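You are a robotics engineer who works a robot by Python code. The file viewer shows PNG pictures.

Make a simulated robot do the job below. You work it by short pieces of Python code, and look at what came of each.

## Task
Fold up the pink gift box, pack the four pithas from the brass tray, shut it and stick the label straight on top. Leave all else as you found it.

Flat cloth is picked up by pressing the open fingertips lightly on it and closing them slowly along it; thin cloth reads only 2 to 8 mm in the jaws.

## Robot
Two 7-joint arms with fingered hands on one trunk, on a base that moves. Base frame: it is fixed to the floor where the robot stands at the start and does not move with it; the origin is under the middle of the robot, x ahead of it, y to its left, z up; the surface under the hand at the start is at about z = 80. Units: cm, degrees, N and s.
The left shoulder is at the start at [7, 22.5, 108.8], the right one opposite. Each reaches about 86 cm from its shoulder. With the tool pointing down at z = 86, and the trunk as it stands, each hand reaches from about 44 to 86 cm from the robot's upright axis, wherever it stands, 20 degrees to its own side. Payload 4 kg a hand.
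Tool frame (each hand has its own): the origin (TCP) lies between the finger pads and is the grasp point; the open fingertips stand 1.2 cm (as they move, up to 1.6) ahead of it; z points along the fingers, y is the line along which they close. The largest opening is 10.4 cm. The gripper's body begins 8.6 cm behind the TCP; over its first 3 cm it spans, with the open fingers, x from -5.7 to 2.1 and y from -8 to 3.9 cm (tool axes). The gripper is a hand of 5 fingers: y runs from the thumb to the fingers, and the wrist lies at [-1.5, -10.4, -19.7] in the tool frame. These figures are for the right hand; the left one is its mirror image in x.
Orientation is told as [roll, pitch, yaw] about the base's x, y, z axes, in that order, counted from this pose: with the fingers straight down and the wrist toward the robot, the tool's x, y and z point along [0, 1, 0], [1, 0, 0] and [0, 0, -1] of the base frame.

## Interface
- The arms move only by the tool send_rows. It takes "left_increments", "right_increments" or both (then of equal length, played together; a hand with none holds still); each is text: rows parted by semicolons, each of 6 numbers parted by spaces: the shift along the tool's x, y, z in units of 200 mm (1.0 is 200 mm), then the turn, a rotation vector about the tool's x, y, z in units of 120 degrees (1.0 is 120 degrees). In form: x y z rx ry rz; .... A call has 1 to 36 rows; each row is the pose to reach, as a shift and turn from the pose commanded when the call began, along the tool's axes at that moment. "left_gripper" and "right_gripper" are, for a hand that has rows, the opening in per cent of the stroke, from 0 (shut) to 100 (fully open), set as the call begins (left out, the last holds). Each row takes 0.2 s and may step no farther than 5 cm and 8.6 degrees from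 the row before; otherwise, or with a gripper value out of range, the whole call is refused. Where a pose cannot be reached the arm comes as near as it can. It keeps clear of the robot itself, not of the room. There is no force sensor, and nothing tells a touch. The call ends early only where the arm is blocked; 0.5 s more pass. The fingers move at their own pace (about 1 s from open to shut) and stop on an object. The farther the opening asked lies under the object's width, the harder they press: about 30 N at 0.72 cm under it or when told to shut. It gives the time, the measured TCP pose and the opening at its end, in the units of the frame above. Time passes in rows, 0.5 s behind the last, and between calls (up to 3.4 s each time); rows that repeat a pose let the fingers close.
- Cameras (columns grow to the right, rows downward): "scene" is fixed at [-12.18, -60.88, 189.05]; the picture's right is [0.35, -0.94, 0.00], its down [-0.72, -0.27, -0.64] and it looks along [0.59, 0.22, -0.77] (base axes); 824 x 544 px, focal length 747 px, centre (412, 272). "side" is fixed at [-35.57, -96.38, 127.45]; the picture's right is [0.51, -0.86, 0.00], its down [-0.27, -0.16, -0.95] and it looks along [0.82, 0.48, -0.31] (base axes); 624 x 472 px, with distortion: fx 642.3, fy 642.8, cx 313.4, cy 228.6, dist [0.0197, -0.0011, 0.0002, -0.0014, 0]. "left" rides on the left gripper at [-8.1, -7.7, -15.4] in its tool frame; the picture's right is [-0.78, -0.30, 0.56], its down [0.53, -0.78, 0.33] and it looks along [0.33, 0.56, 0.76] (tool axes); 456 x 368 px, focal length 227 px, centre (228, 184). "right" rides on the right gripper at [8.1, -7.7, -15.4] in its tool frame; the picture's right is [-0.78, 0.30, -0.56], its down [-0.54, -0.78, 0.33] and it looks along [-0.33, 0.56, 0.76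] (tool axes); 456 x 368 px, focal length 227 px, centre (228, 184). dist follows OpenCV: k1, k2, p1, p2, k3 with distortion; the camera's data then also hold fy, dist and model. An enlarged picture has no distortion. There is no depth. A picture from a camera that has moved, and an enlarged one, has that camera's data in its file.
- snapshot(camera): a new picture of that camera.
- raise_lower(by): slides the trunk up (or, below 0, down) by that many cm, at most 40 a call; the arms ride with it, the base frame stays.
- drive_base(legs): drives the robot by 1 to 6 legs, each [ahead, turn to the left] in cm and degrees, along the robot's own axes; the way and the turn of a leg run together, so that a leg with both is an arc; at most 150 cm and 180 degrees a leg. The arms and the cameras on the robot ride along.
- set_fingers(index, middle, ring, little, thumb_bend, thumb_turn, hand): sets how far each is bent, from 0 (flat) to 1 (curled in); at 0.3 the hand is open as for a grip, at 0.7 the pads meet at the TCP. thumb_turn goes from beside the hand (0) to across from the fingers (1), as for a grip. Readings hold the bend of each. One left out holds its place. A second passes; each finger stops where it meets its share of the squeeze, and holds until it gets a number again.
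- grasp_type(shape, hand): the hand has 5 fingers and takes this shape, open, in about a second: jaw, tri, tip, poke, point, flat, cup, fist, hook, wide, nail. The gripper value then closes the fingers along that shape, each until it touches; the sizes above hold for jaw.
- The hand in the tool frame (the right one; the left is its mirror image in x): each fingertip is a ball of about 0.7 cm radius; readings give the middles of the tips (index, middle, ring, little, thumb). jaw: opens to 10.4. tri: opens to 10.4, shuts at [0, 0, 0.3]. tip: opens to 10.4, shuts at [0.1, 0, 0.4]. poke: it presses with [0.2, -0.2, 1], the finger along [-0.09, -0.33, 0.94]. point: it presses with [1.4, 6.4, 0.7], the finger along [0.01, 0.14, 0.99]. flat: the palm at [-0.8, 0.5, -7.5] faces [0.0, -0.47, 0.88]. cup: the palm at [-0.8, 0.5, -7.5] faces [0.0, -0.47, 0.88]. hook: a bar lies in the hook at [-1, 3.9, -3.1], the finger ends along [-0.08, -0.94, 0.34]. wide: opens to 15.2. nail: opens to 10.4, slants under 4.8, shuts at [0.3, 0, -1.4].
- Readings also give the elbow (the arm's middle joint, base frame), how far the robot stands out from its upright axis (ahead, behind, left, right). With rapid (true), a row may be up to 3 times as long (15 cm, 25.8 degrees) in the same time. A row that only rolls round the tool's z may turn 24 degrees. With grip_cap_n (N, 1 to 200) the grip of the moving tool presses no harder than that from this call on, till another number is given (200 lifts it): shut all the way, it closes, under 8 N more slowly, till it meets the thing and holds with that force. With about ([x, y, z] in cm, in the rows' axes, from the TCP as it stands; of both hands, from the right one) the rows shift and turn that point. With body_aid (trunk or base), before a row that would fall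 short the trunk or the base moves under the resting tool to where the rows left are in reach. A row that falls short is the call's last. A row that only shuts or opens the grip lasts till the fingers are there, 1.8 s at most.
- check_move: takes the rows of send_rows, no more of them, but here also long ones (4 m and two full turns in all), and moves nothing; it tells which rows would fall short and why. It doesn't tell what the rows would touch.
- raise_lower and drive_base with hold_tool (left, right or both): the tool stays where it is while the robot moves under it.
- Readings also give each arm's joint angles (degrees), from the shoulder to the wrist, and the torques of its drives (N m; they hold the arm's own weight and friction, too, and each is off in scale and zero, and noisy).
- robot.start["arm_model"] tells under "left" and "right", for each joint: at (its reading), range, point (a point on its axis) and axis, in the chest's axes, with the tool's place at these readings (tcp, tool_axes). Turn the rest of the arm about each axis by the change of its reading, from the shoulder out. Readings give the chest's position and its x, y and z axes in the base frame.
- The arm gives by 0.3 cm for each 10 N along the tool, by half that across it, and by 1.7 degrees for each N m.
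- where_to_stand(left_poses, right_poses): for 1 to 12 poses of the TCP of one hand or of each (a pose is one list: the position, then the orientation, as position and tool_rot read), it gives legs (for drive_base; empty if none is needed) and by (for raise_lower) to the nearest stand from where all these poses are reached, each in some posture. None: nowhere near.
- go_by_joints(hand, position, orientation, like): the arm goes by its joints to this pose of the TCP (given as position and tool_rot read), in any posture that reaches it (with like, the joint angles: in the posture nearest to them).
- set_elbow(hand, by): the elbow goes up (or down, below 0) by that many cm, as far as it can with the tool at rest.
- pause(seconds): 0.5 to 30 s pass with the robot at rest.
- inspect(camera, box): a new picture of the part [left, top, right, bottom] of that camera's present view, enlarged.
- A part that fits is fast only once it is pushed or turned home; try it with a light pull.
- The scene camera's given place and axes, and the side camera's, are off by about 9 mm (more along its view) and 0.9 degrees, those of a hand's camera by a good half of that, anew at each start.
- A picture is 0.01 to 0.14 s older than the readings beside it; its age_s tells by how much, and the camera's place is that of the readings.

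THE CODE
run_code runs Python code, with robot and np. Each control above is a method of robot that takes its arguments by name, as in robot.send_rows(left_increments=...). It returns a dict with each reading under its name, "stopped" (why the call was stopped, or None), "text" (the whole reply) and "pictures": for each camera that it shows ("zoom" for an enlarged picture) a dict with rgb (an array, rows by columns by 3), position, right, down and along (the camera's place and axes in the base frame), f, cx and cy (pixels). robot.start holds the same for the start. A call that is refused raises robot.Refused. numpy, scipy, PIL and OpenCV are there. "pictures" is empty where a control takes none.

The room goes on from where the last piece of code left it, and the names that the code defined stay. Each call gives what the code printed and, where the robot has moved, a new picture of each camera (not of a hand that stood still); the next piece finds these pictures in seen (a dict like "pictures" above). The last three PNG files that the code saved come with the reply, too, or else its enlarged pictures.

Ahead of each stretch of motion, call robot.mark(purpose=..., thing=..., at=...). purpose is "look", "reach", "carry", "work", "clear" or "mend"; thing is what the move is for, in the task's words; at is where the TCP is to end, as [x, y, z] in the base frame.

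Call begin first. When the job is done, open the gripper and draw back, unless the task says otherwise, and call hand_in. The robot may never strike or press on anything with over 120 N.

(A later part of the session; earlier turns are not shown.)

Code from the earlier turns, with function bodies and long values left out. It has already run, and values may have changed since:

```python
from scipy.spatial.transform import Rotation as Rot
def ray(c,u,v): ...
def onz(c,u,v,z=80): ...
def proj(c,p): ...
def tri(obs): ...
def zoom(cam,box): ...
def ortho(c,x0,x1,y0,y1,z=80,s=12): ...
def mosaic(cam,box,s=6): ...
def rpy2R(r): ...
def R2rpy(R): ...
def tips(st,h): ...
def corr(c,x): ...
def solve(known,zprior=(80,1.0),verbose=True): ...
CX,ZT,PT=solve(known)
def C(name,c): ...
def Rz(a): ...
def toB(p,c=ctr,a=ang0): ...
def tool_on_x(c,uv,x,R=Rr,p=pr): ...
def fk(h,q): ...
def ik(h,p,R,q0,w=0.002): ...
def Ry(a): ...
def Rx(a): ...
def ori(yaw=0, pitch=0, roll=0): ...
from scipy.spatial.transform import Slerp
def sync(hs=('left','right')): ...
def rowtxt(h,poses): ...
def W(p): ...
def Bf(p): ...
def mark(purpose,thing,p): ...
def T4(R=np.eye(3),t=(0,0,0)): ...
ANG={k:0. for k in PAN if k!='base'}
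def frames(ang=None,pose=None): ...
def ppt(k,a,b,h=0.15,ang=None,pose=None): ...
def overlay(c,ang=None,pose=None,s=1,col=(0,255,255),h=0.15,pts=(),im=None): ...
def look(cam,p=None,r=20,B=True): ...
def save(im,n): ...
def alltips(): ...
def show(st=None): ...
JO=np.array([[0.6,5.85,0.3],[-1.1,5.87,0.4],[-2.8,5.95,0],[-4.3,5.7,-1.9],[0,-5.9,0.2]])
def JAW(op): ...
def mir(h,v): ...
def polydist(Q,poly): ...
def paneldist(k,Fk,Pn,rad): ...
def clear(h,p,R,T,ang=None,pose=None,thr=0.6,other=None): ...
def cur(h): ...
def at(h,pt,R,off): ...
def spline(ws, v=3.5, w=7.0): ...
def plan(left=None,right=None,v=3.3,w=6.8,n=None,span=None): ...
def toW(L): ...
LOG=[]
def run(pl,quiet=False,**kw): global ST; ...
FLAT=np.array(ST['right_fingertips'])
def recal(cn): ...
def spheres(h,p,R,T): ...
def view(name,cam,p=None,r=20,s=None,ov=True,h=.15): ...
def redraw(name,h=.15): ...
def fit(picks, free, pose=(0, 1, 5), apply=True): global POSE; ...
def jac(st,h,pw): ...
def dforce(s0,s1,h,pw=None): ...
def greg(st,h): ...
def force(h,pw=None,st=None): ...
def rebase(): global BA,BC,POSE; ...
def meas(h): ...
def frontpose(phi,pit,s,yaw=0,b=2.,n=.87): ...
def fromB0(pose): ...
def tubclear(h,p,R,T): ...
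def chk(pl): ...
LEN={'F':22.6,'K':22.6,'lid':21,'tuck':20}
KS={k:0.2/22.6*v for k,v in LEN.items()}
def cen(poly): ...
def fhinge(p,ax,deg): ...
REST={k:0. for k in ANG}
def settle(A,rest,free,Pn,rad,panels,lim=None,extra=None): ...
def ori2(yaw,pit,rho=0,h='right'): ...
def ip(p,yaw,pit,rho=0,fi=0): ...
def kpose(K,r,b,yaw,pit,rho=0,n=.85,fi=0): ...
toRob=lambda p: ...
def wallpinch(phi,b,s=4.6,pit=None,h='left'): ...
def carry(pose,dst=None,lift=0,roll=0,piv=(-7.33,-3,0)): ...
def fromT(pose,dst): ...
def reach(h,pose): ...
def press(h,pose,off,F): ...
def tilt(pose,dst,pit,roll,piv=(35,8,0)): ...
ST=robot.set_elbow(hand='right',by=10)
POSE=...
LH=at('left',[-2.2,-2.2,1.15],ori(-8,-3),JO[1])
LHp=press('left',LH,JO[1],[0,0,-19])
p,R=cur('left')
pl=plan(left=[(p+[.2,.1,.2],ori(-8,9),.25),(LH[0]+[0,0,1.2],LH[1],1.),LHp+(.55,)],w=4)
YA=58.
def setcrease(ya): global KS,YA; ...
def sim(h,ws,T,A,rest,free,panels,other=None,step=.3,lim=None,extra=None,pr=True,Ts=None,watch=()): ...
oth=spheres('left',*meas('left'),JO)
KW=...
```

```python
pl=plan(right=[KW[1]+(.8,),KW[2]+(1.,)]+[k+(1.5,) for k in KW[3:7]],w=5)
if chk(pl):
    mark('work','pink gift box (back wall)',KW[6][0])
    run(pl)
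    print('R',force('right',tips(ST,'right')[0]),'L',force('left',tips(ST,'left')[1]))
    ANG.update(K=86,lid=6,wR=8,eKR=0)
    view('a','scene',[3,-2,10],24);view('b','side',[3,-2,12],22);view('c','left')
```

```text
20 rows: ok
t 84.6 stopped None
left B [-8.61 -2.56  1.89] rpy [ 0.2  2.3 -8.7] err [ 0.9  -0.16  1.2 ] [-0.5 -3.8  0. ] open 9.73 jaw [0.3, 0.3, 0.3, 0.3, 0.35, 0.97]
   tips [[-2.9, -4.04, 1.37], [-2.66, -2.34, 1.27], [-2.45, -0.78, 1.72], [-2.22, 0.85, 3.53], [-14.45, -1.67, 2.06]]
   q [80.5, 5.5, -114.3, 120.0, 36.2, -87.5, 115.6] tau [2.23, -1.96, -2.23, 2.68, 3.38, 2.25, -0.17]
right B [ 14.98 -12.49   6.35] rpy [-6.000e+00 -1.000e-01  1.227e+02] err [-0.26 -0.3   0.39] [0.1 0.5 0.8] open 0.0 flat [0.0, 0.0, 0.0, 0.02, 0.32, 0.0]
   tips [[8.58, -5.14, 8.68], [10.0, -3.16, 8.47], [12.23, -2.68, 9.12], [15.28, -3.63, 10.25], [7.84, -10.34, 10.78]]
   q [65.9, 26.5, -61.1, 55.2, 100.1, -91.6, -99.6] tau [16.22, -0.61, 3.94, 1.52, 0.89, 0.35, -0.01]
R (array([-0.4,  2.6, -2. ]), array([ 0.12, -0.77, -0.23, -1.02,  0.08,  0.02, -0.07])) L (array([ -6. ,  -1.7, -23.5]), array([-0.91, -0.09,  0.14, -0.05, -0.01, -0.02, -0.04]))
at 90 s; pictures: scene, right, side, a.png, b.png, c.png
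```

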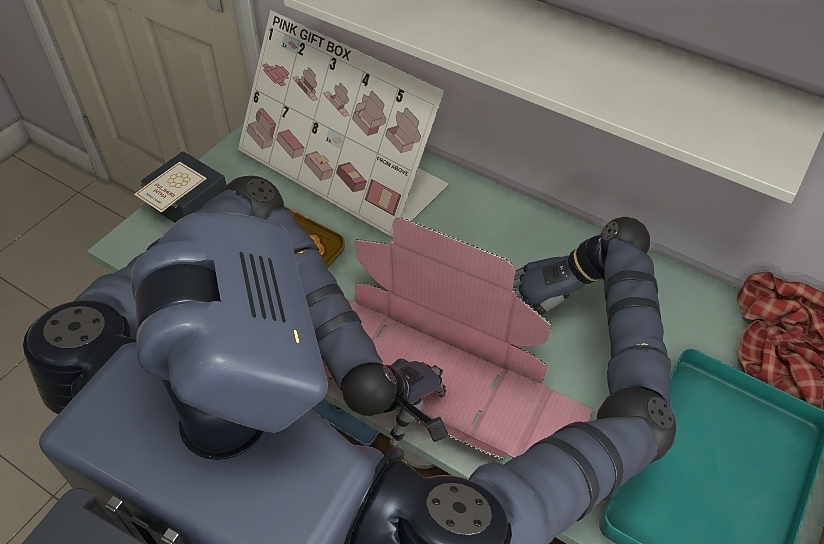

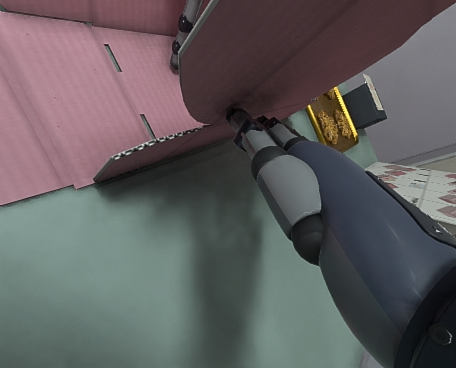

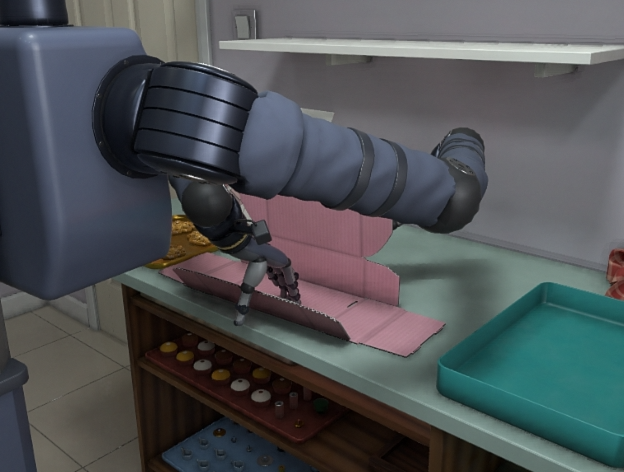

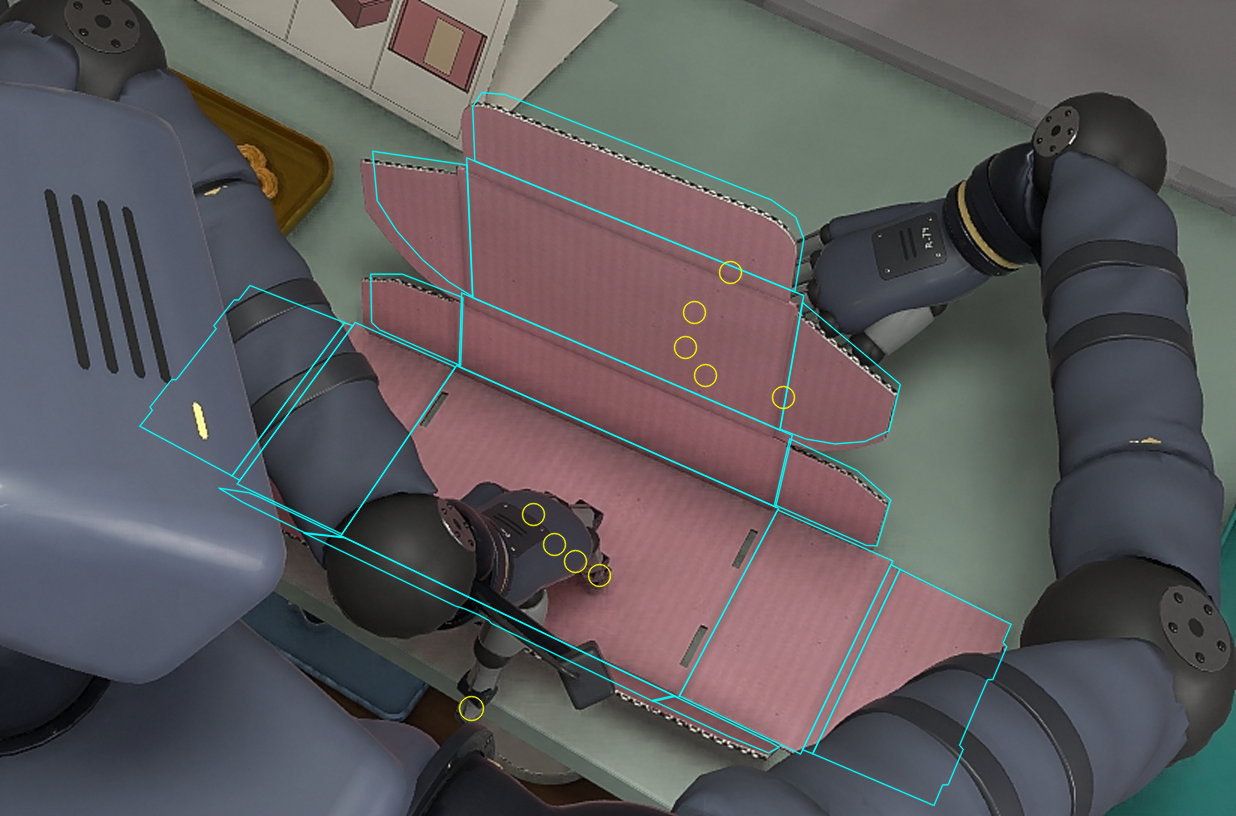

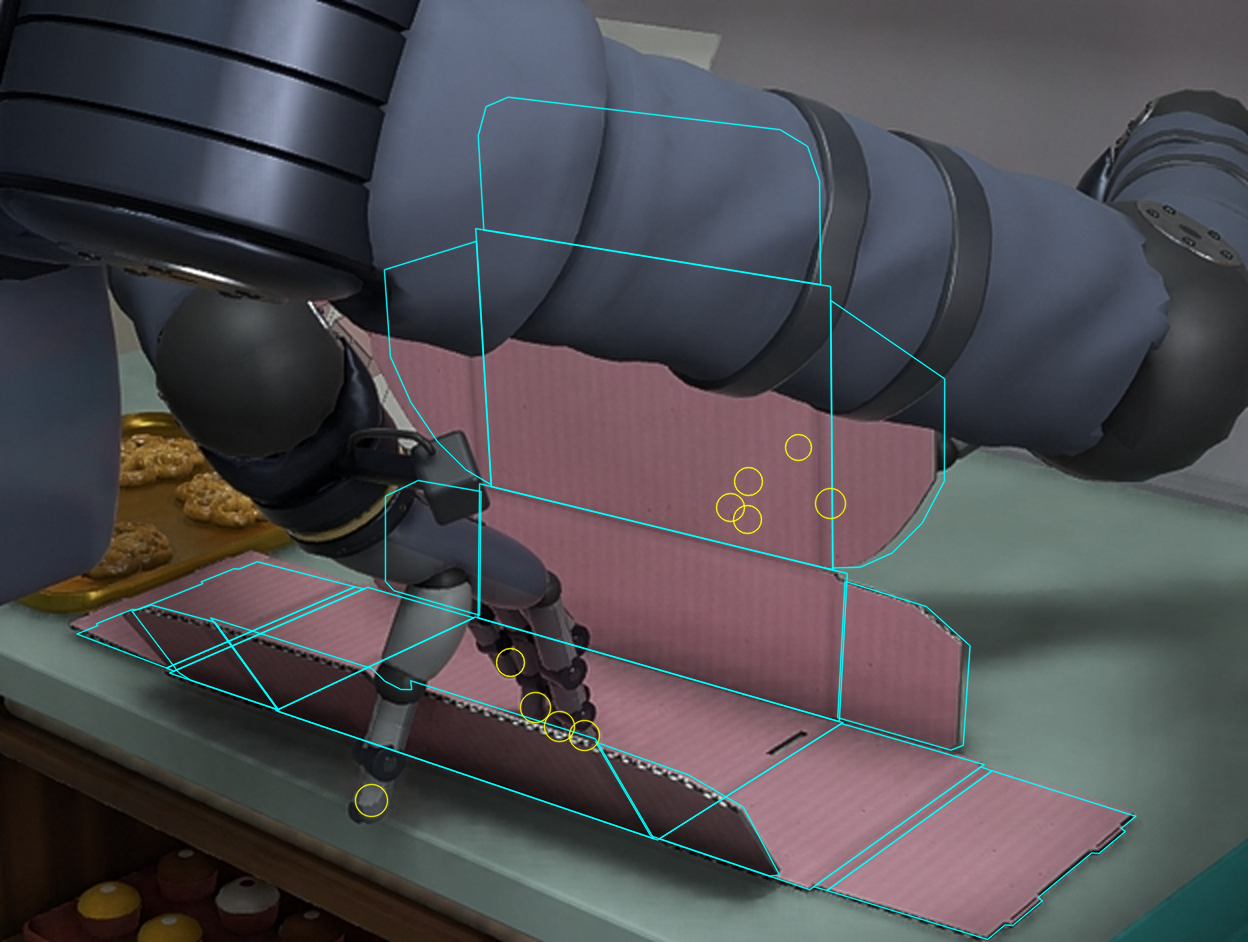

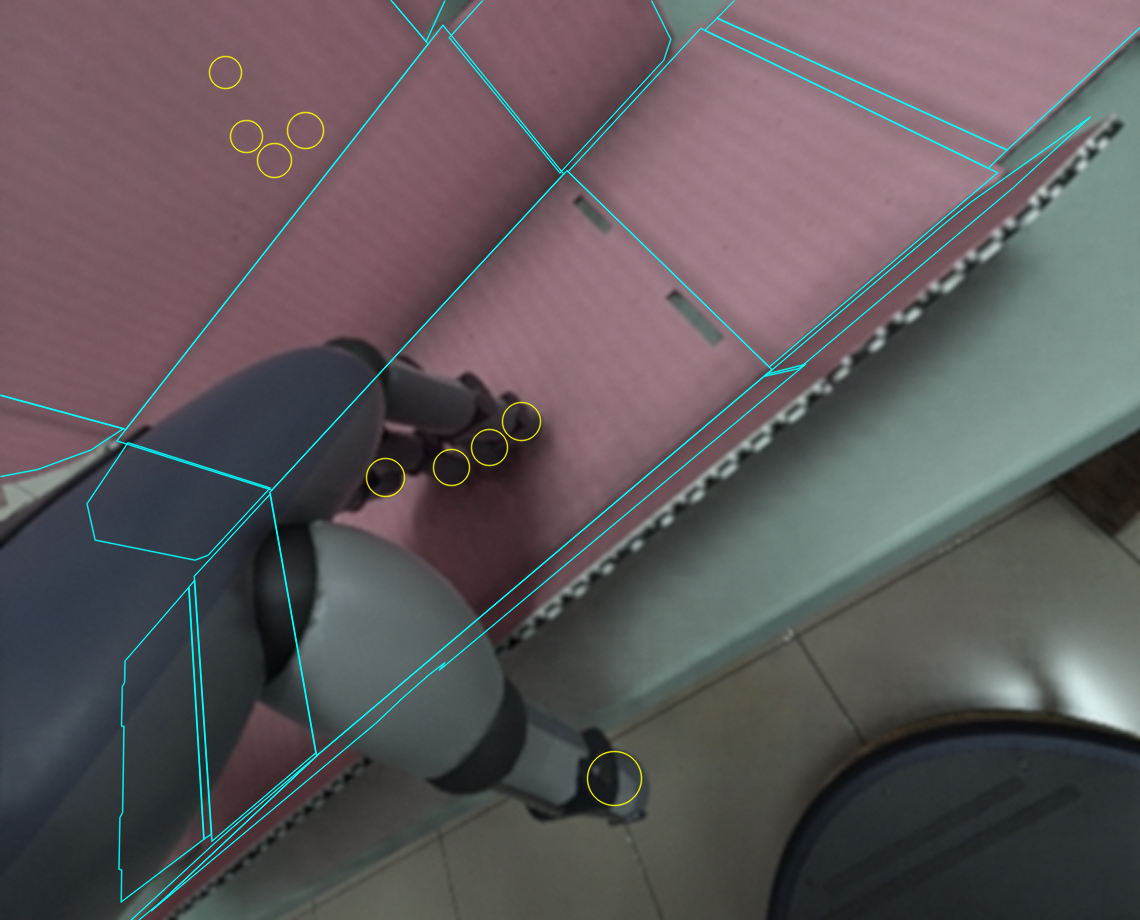

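```python
pl=plan(right=[k+(1.2,) for k in KW[7:10]]+[KW[10]+(.8,)],w=5)
if chk(pl):
    mark('work','pink gift box (back wall)',KW[10][0])
    run(pl)
    print('R',force('right',tips(ST,'right')[0]),'L',force('left',tips(ST,'left')[1]))
    ANG.update(K=157,lid=-33,wR=5,eKR=0)
    view('a','scene',[0,-2,8],20);view('b','side',[0,-2,8],20);view('c','right')
```

```text
9 rows: ok
t 94.7 stopped None
left B [-8.79 -2.64  1.84] rpy [ 0.3  2.5 -8.5] err [ 0.72 -0.24  1.15] [-0.3 -3.6  0.2] open 9.68 jaw [0.3, 0.31, 0.3, 0.3, 0.35, 0.97]
   tips [[-3.08, -4.09, 1.3], [-2.84, -2.39, 1.2], [-2.64, -0.83, 1.65], [-2.41, 0.8, 3.47], [-14.63, -1.76, 2.03]]
   q [80.2, 5.5, -114.6, 119.7, 36.0, -87.3, 115.6] tau [2.91, -2.22, -1.65, 2.33, 3.09, 2.2, -0.11]
right B [  7.93 -13.26   3.1 ] rpy [ -0.2   7.1 116.3] err [ 0.36 -0.11  0.75] [ 2.7  1.1 -1.7] open 0.0 flat [0.0, 0.0, 0.0, 0.03, 0.7, 0.0]
   tips [[2.95, -4.29, 4.72], [4.07, -3.03, 3.73], [6.43, -2.88, 4.31], [9.52, -3.98, 5.46], [1.53, -9.46, 7.02]]
   q [58.9, 36.5, -64.8, 79.9, 94.1, -84.4, -79.1] tau [6.15, -0.78, -0.52, 2.68, 0.52, -1.41, -0.61]
R (array([-10. ,   3.9, -11.1]), array([-0.89, -0.76,  0.15, -1.07,  0.07,  0.08, -0.16])) L (array([ -5.3,  -2.2, -22.6]), array([-0.77, -0.37,  0.26, -0.18,  0.01, -0.02,  0.02]))
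at 99 s; pictures: scene, right, left, side, a.png, b.png, c.png
```

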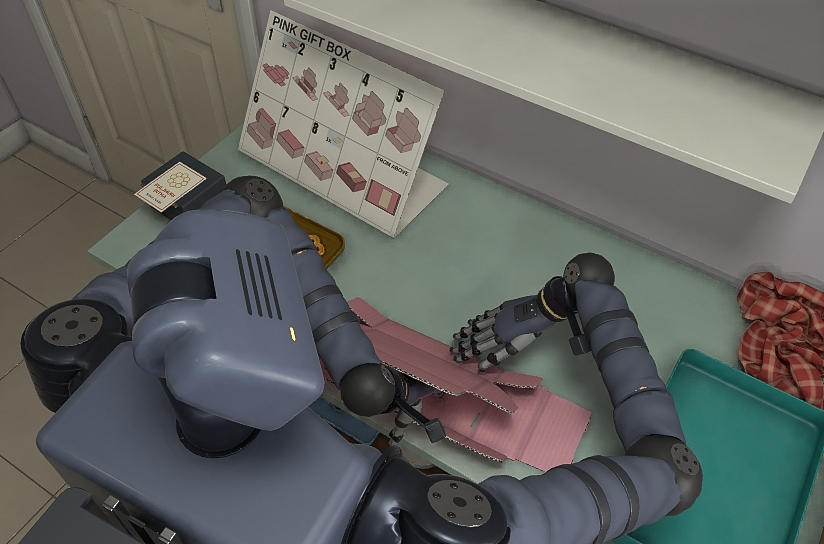

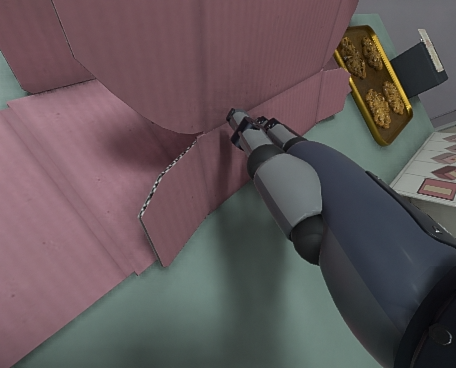

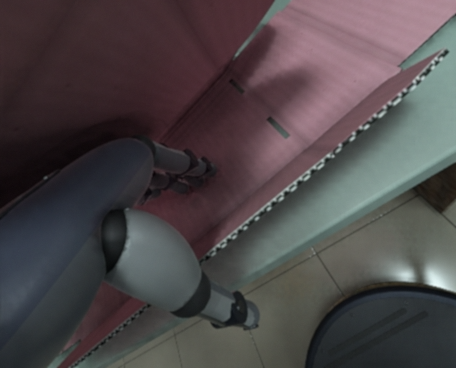

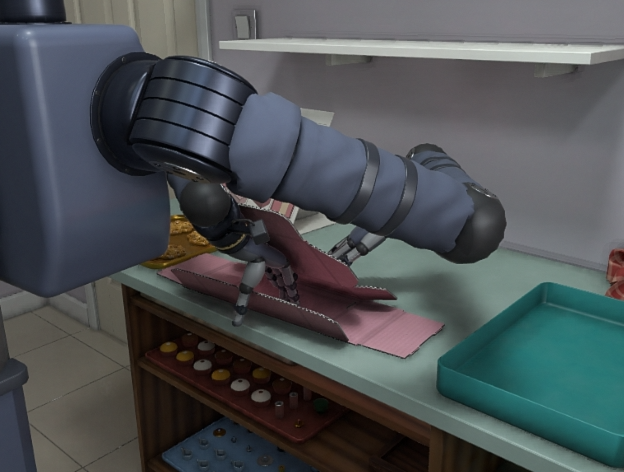

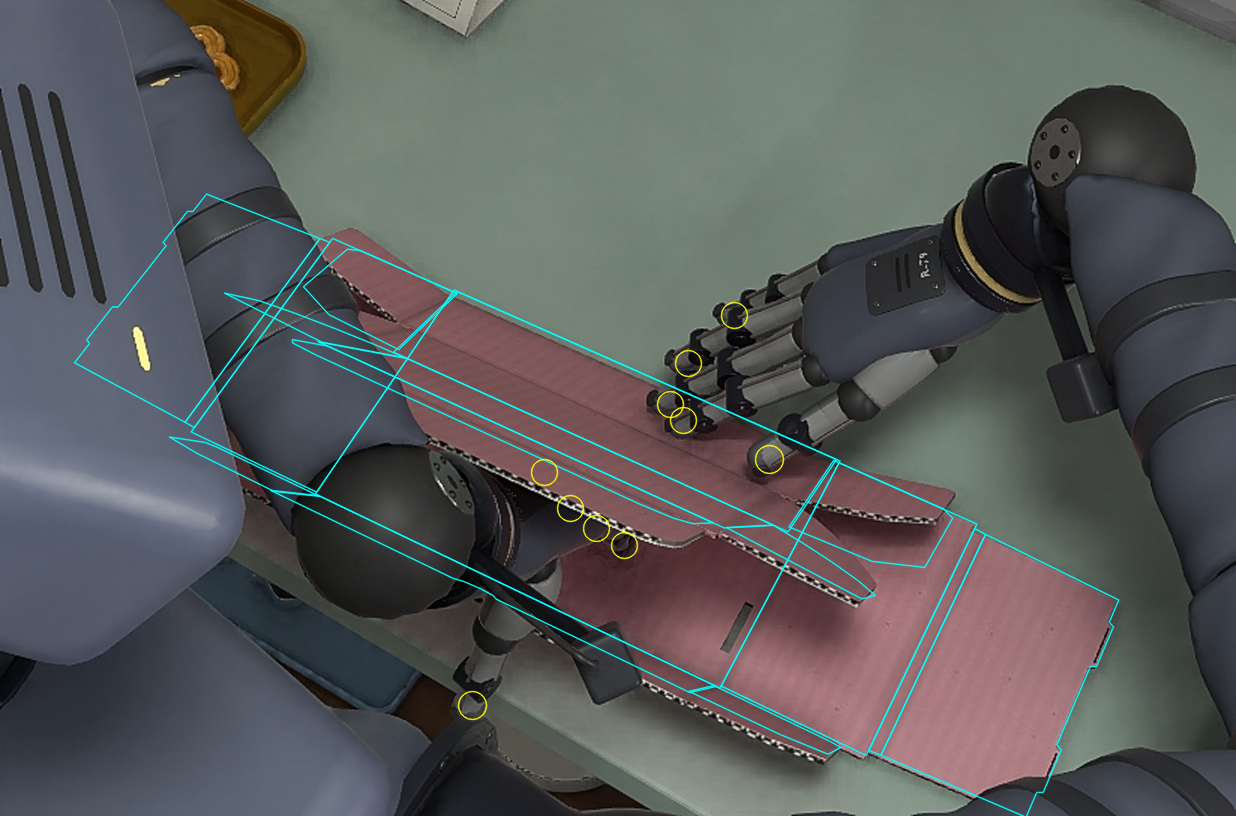

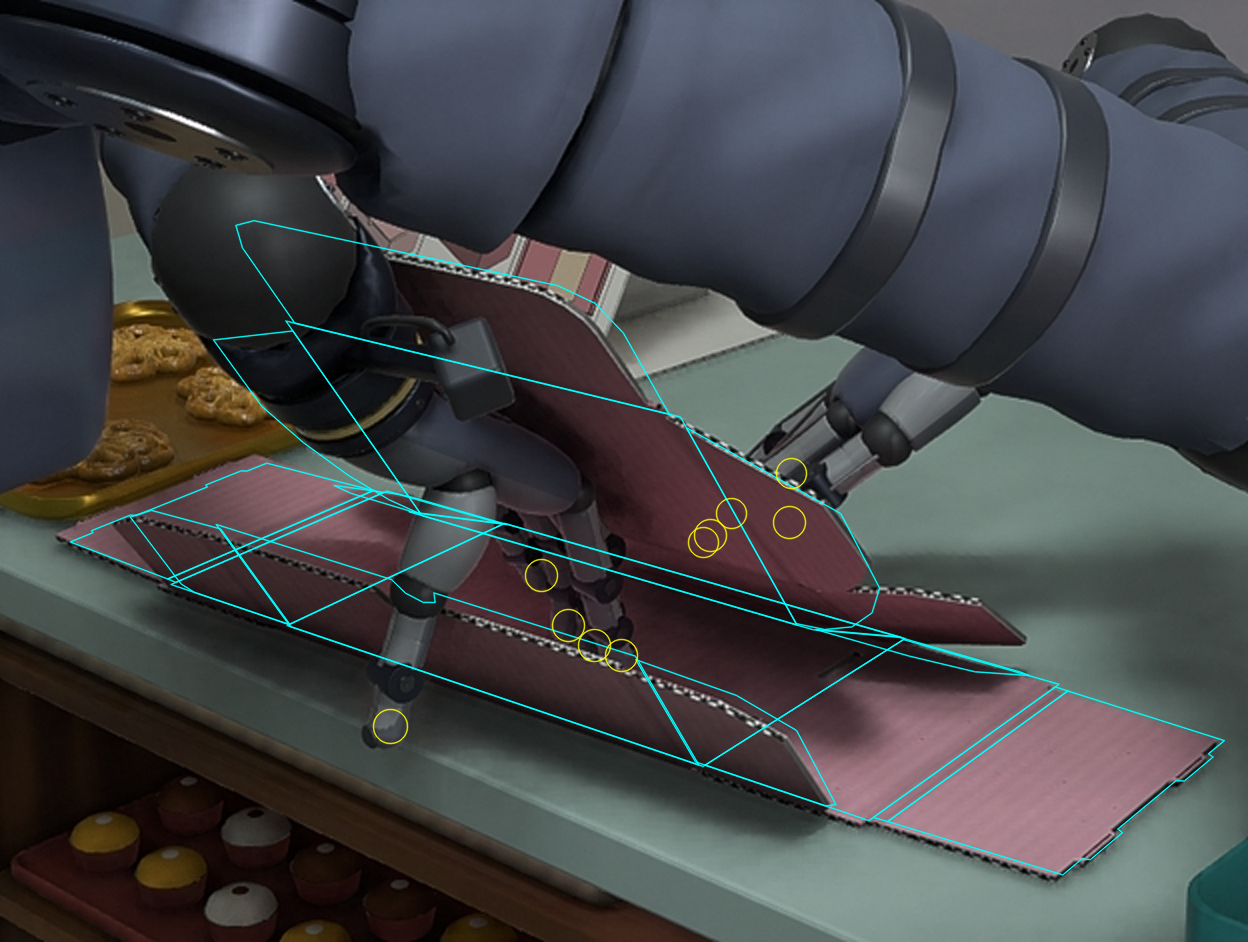

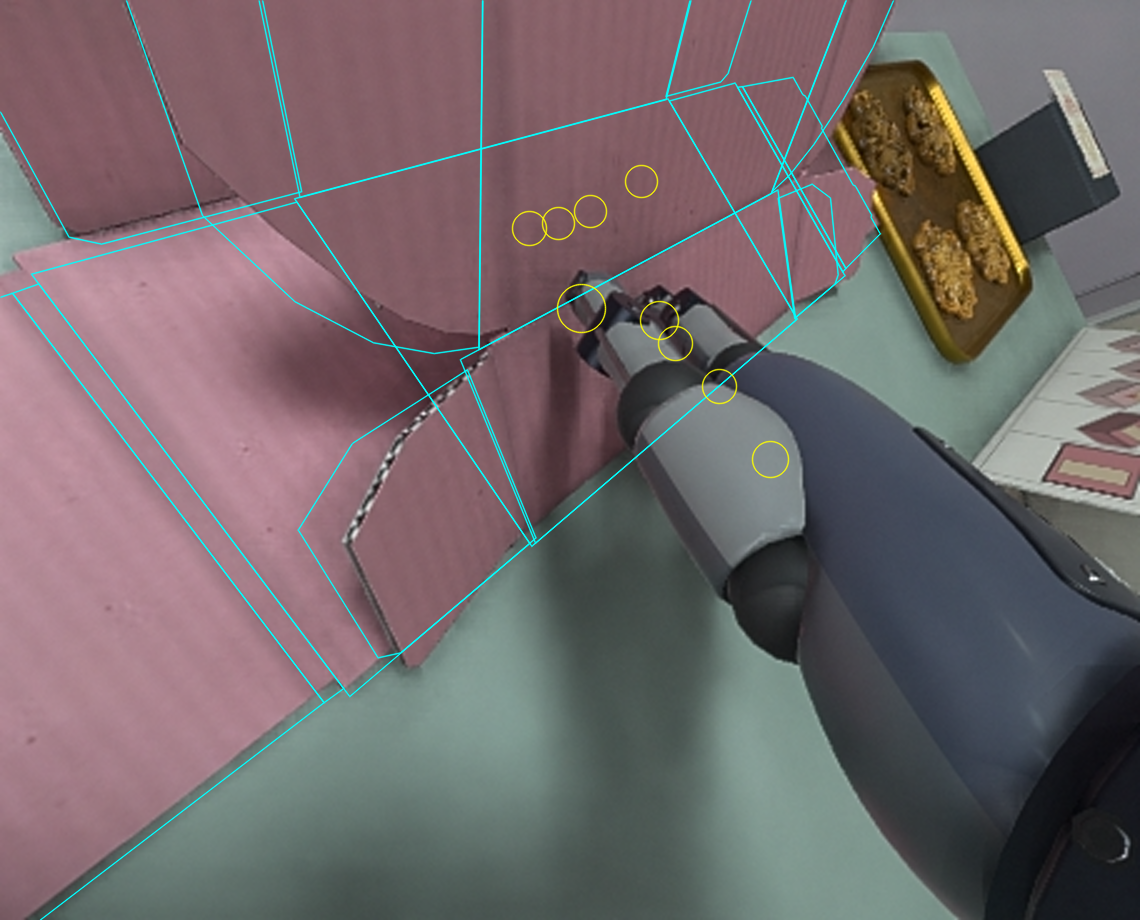

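```python
ANG.update(K=140,lid=-15,eKR=-12,eKL=-12,F=52)
fit([('a','iR',(6.5,-27.03),(1118,599)),('a','oR',(-7.2,-19.17),(864,757)),('a','base',(-2.3,-10.7),(747,603)),('a','eFR',(-12.78,-17.97,.15),(825,762)),
('a','eKR',(12.72,-17.97,.15),(936,521)),('a','eKR',(7.9,-17.97,0),(955,494)),('a','wR',(25.43,-17,.15),(861,603)),('a','lid',(28.45,-10.5,.15),(714,533)),('a','eKL',(7.9,17.97,0),(353,229)),
('b','eKR',(12.72,-17.97,.15),(981,602)),('b','eKR',(7.9,-17.97,.15),(1026,640)),('b','iR',(6.5,-27.03),(1224,740)),('b','iR',(-6.5,-27.03),(1061,873)),('b','eFR',(-12.78,-17.97,.15),(783,735)),('b','lid',(28.45,-10.5,.15),(655,404)),('b','eKR',(14.3,-11.2,.15),(852,590)),
('c','eKR',(12.72,-17.97,.15),(347,541)),('c','eKR',(14.05,-15.6,.15),(399,437))],['K','lid','wR','eKR','eKL','F'])
rebase();redraw('b')
T=Bf(tips(ST,'right'));F=frames();print(((T-F['K'][:3,3])@F['K'][:3,:3]).round(2))
print(dforce(LOG[-2],ST,'right',tips(ST,'right')[1]))
```

```text
pose [-0.46  0.08  0.    0.    0.    0.38] {'K': 142.4, 'lid': -11.5, 'wR': 7.0, 'eKR': -12.0, 'eKL': -12.6, 'F': 57.0} res [0.21 0.13 0.15 0.05 0.1  0.13 0.18 0.13 0.09 0.33 0.24 0.22 0.11 0.24
 0.47 1.27 0.29 0.39]
box [ 50.42 -40.17  79.79] -6.5
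[[13.24 -4.39 -1.06]
 [11.74 -3.14 -0.97]
 [10.23 -3.   -2.87]
 [ 8.49 -4.12 -5.66]
 [15.8  -9.55 -2.  ]]
(array([ -8.5,   2. , -10. ]), array([-3.01,  1.25,  1.28,  0.16,  0.05,  0.16, -0.19]))
at 99 s; pictures: b.png
```

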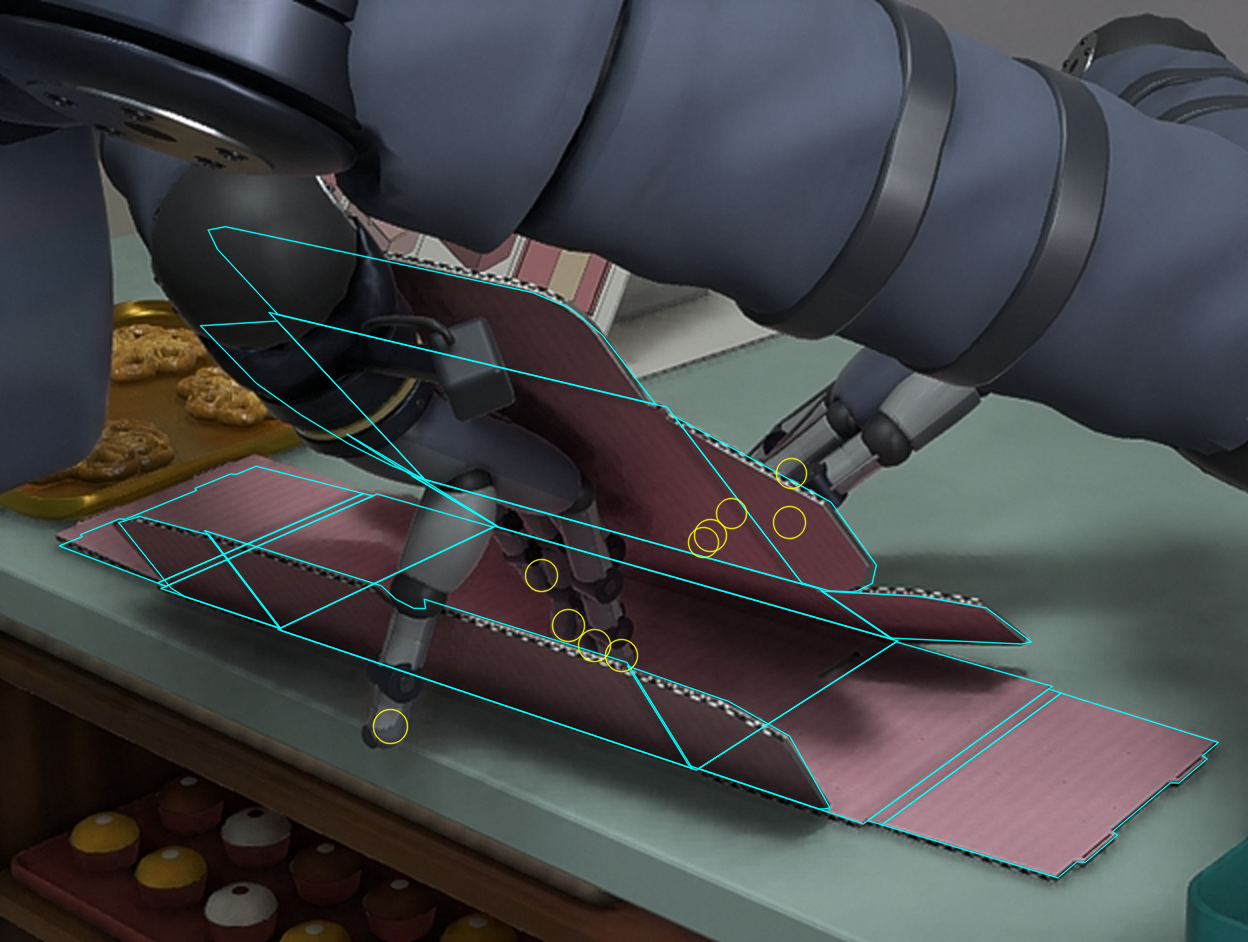

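```python
E0=ip([11.8,-15.0,4.6],108,0)
ws=[kpose(128,6.2,-4.8,118,-7,0,1.1)+(1.3,),kpose(100,6.2,-5.5,118,-3,0,1.6)+(1.6,),ip([11.6,-8,5.6],116,0)+(1.8,),E0+(2.,)]
pl=plan(right=ws)
for K in (70,84): print([clear('right',*r_,FLAT,{'K':K,'lid':-5,'eKR':-5},thr=.5) for r_ in pl['right']][-6:])
if chk(pl):
    mark('reach','pink gift box (right back ear)',E0[0])
    run(pl)
    ANG.update(K=80,lid=-3,wR=4,eKR=-3,eKL=-3)
    view('a','scene',[3,-2,10],24);view('b','side',[3,-2,12],22);view('c','right')
```

```text
[{'wR': ('thumb', -0.71)}, {'wR': ('thumb', 0.07)}, {}, {}, {}, {}]
[{}, {}, {}, {}, {}, {}]
12 rows: ok
t 104.9 stopped None
left B [-8.68 -2.63  1.85] rpy [ 0.1  2.7 -9.2] err [ 0.39 -0.21  1.16] [-0.5 -3.3 -0.1] open 9.73 jaw [0.3, 0.3, 0.3, 0.3, 0.35, 0.97]
   tips [[-2.99, -4.15, 1.29], [-2.73, -2.46, 1.19], [-2.5, -0.89, 1.64], [-2.24, 0.73, 3.44], [-14.51, -1.68, 2.06]]
   q [80.1, 5.4, -114.6, 120.0, 36.2, -87.3, 115.7] tau [4.49, -0.4, -1.84, -0.2, 2.15, 1.33, -0.08]
right B [ 15.74 -23.59   2.57] rpy [1.00e-01 2.00e-01 1.08e+02] err [-0.16  0.17  0.35] [-0.2  0.  -0. ] open 9.6 flat [0.01, 0.01, 0.0, 0.02, 0.7, 0.0]
   tips [[11.59, -14.88, 4.94], [13.6, -13.41, 4.15], [15.83, -13.3, 4.95], [18.74, -14.81, 5.84], [10.14, -19.39, 7.23]]
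   q [63.1, 31.7, -57.9, 43.7, 98.4, -92.3, -101.5] tau [17.51, 4.5, 3.72, 1.32, 0.65, -0.24, -0.16]
at 110 s; pictures: scene, right, side, a.png, b.png, c.png
```

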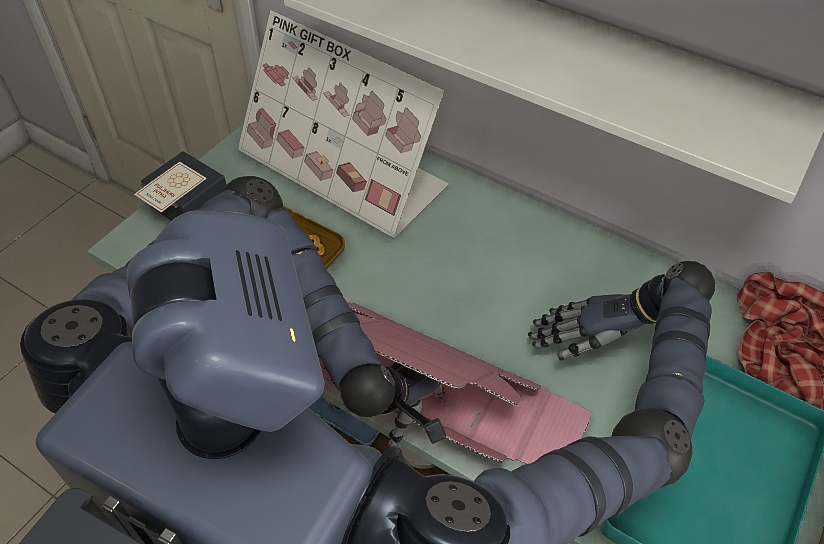

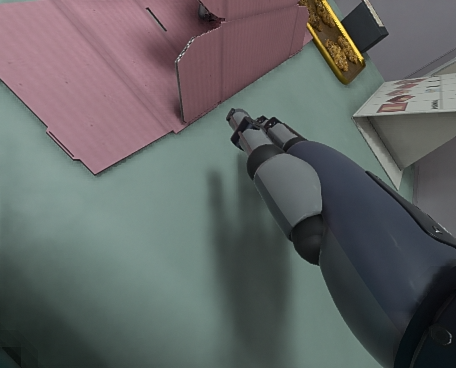

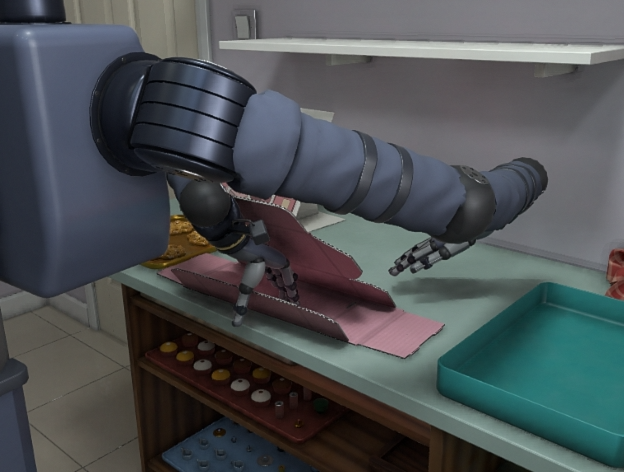

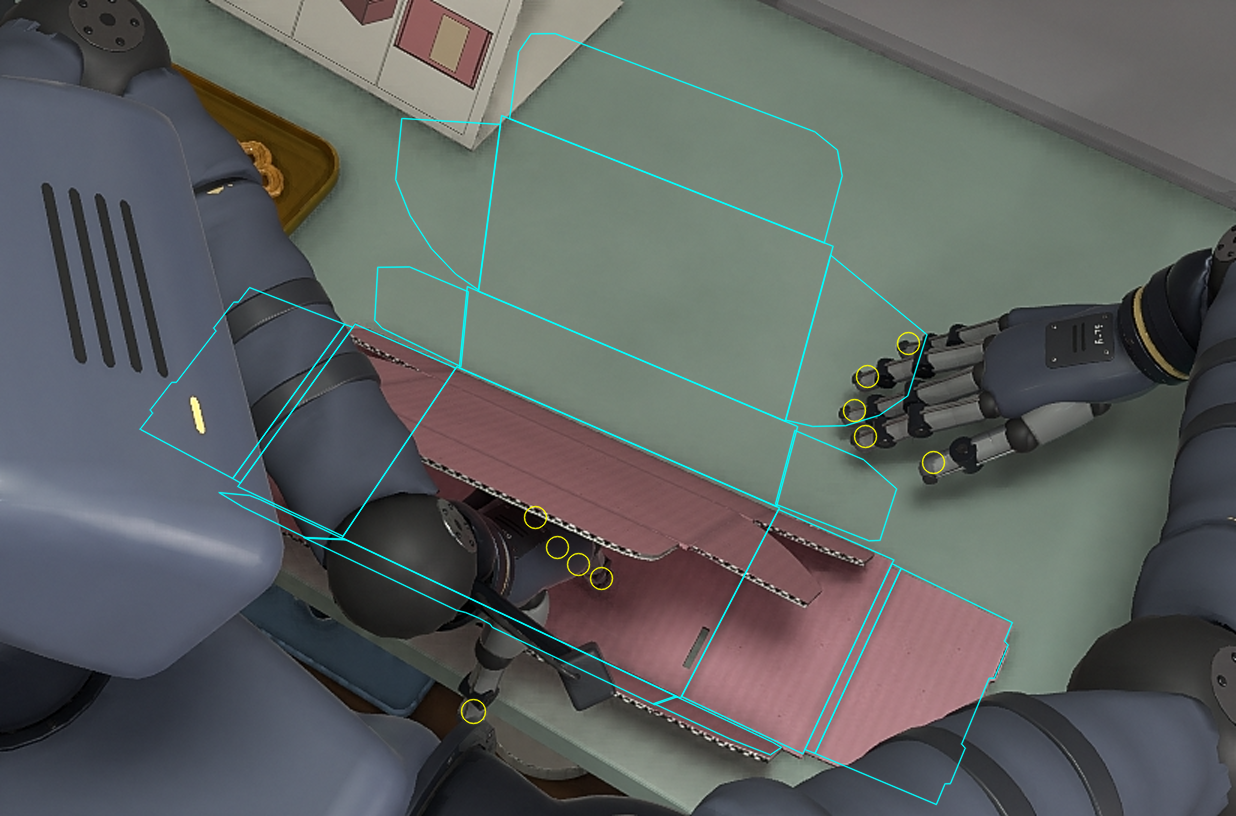

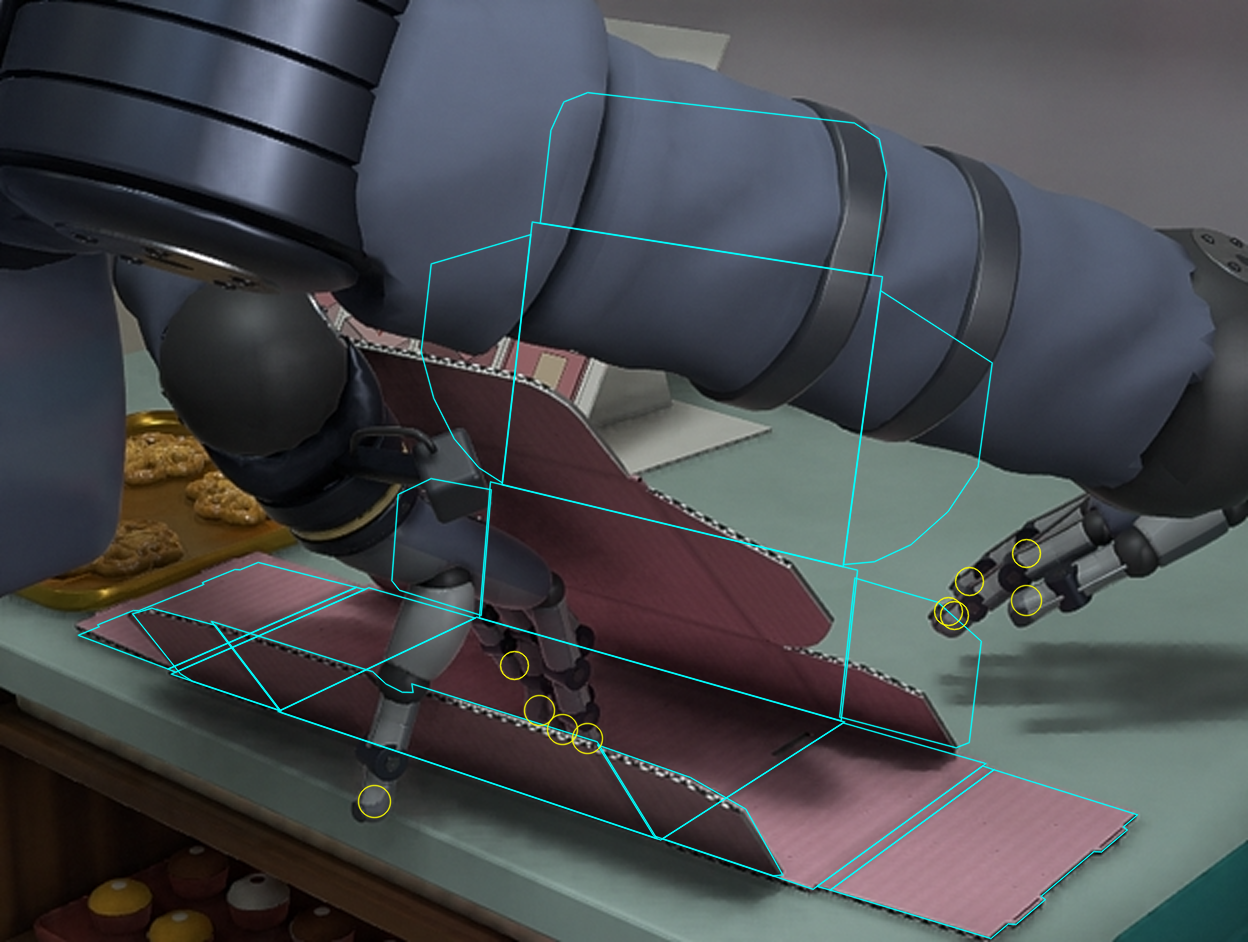

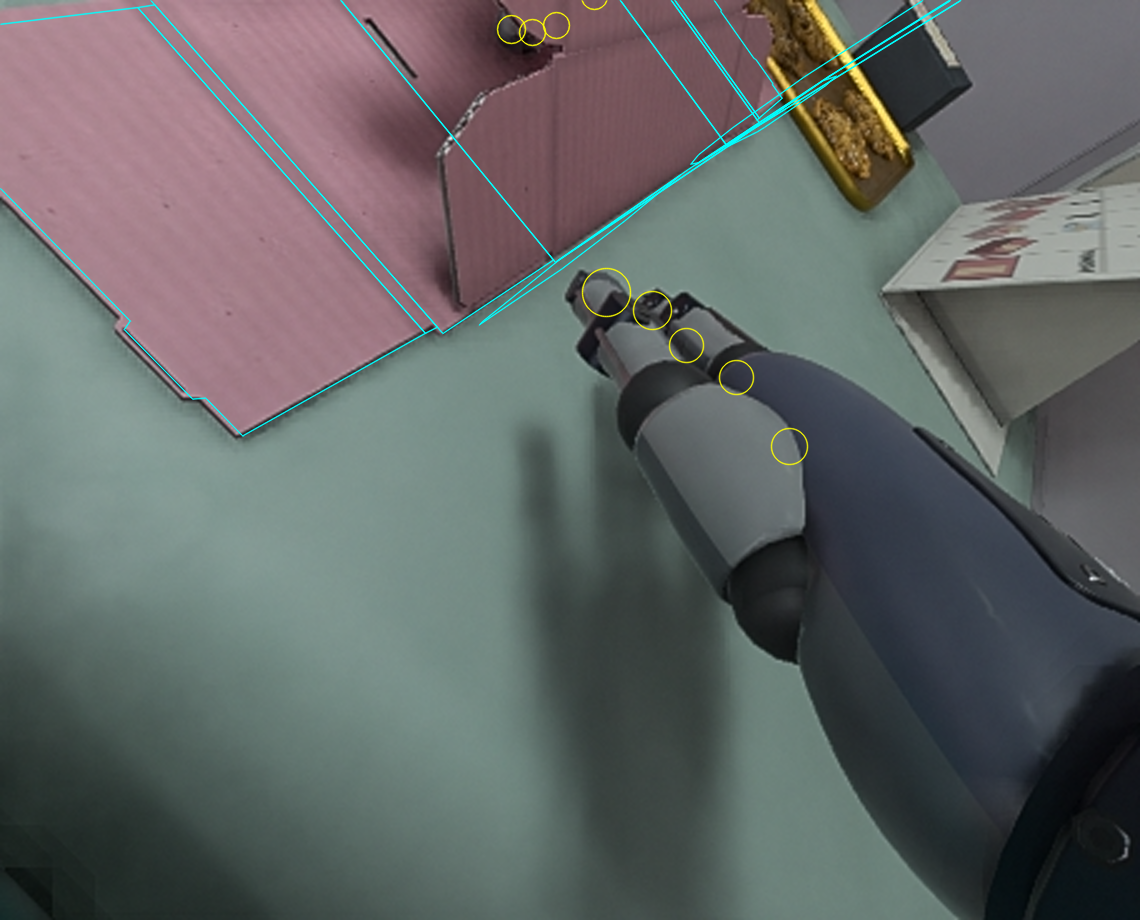

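```python
ANG.update(K=128,lid=0,wR=4,eKR=0,eKL=0,tuck=0)
fit([('a','iR',(6.5,-27.03),(1011,622)),('a','oR',(-7.2,-19.17),(802,756)),('a','base',(-2.3,-10.7),(704,626)),('a','eFR',(-12.78,-17.97,.15),(766,760)),
('a','eKR',(12.72,-17.97,.15),(864,564)),('a','wR',(25.43,-17,.15),(805,604)),('a','wR',(20.7,-17.03,.15),(821,592)),('a','lid',(28.45,-10.5,.15),(684,545)),('a','tuck',(35.3,-7.9,.15),(636,553)),
('b','eKR',(12.72,-17.97,.15),(922,693)),('b','eKR',(7.9,-17.97,.15),(956,746)),('b','iR',(6.5,-27.03),(1137,814)),('b','iR',(-6.5,-27.03),(989,936)),('b','eFR',(-12.78,-17.97,.15),(743,806)),('b','lid',(28.45,-10.5,.15),(638,476)),('b','eKR',(14.3,-11.2,.15),(787,649)),('b','wR',(25.43,-17,.15),(792,562)),('b','wR',(20.7,-17.03,.15),(832,620)),('b','tuck',(35.3,-7.9,.15),(545,386)),
('c','eKR',(12.72,-17.97,.15),(441,153))],['K','lid','wR','eKR','F','tuck'])
rebase()
view('a','scene',[-9,8,21],9,ov=False);view('b','side',[-9,4,20],9,ov=False);view('c','left',ov=False)
print(ppt('tuck',35.3,8).round(1),ppt('tuck',28.5,10).round(1),ppt('wL',25.4,17).round(1),Bf(ST['left_elbow']).round(1),(meas('left')[0]+meas('left')[1]@[1.5,-10.4,-19.7]).round(1))
```

```text
pose [-0.45  0.01  0.    0.    0.    0.43] {'K': 130.2, 'lid': 1.1, 'wR': 7.9, 'eKR': -1.2, 'F': 57.6, 'tuck': 4.3} res [0.13 0.08 0.19 0.21 0.16 0.1  0.14 0.24 1.43 0.28 0.18 0.13 0.08 0.21
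 0.28 0.21 0.2  0.21 1.17 0.36]
box [ 49.98 -40.11  79.79] -6.07
[-11.4   8.   20.9] [-6.5 10.  16.2] [-4.5 17.  13.8] [-4.2 26.8 31.7] [-17.3   0.5  22. ]
at 116 s; pictures: a.png, b.png, c.png
```

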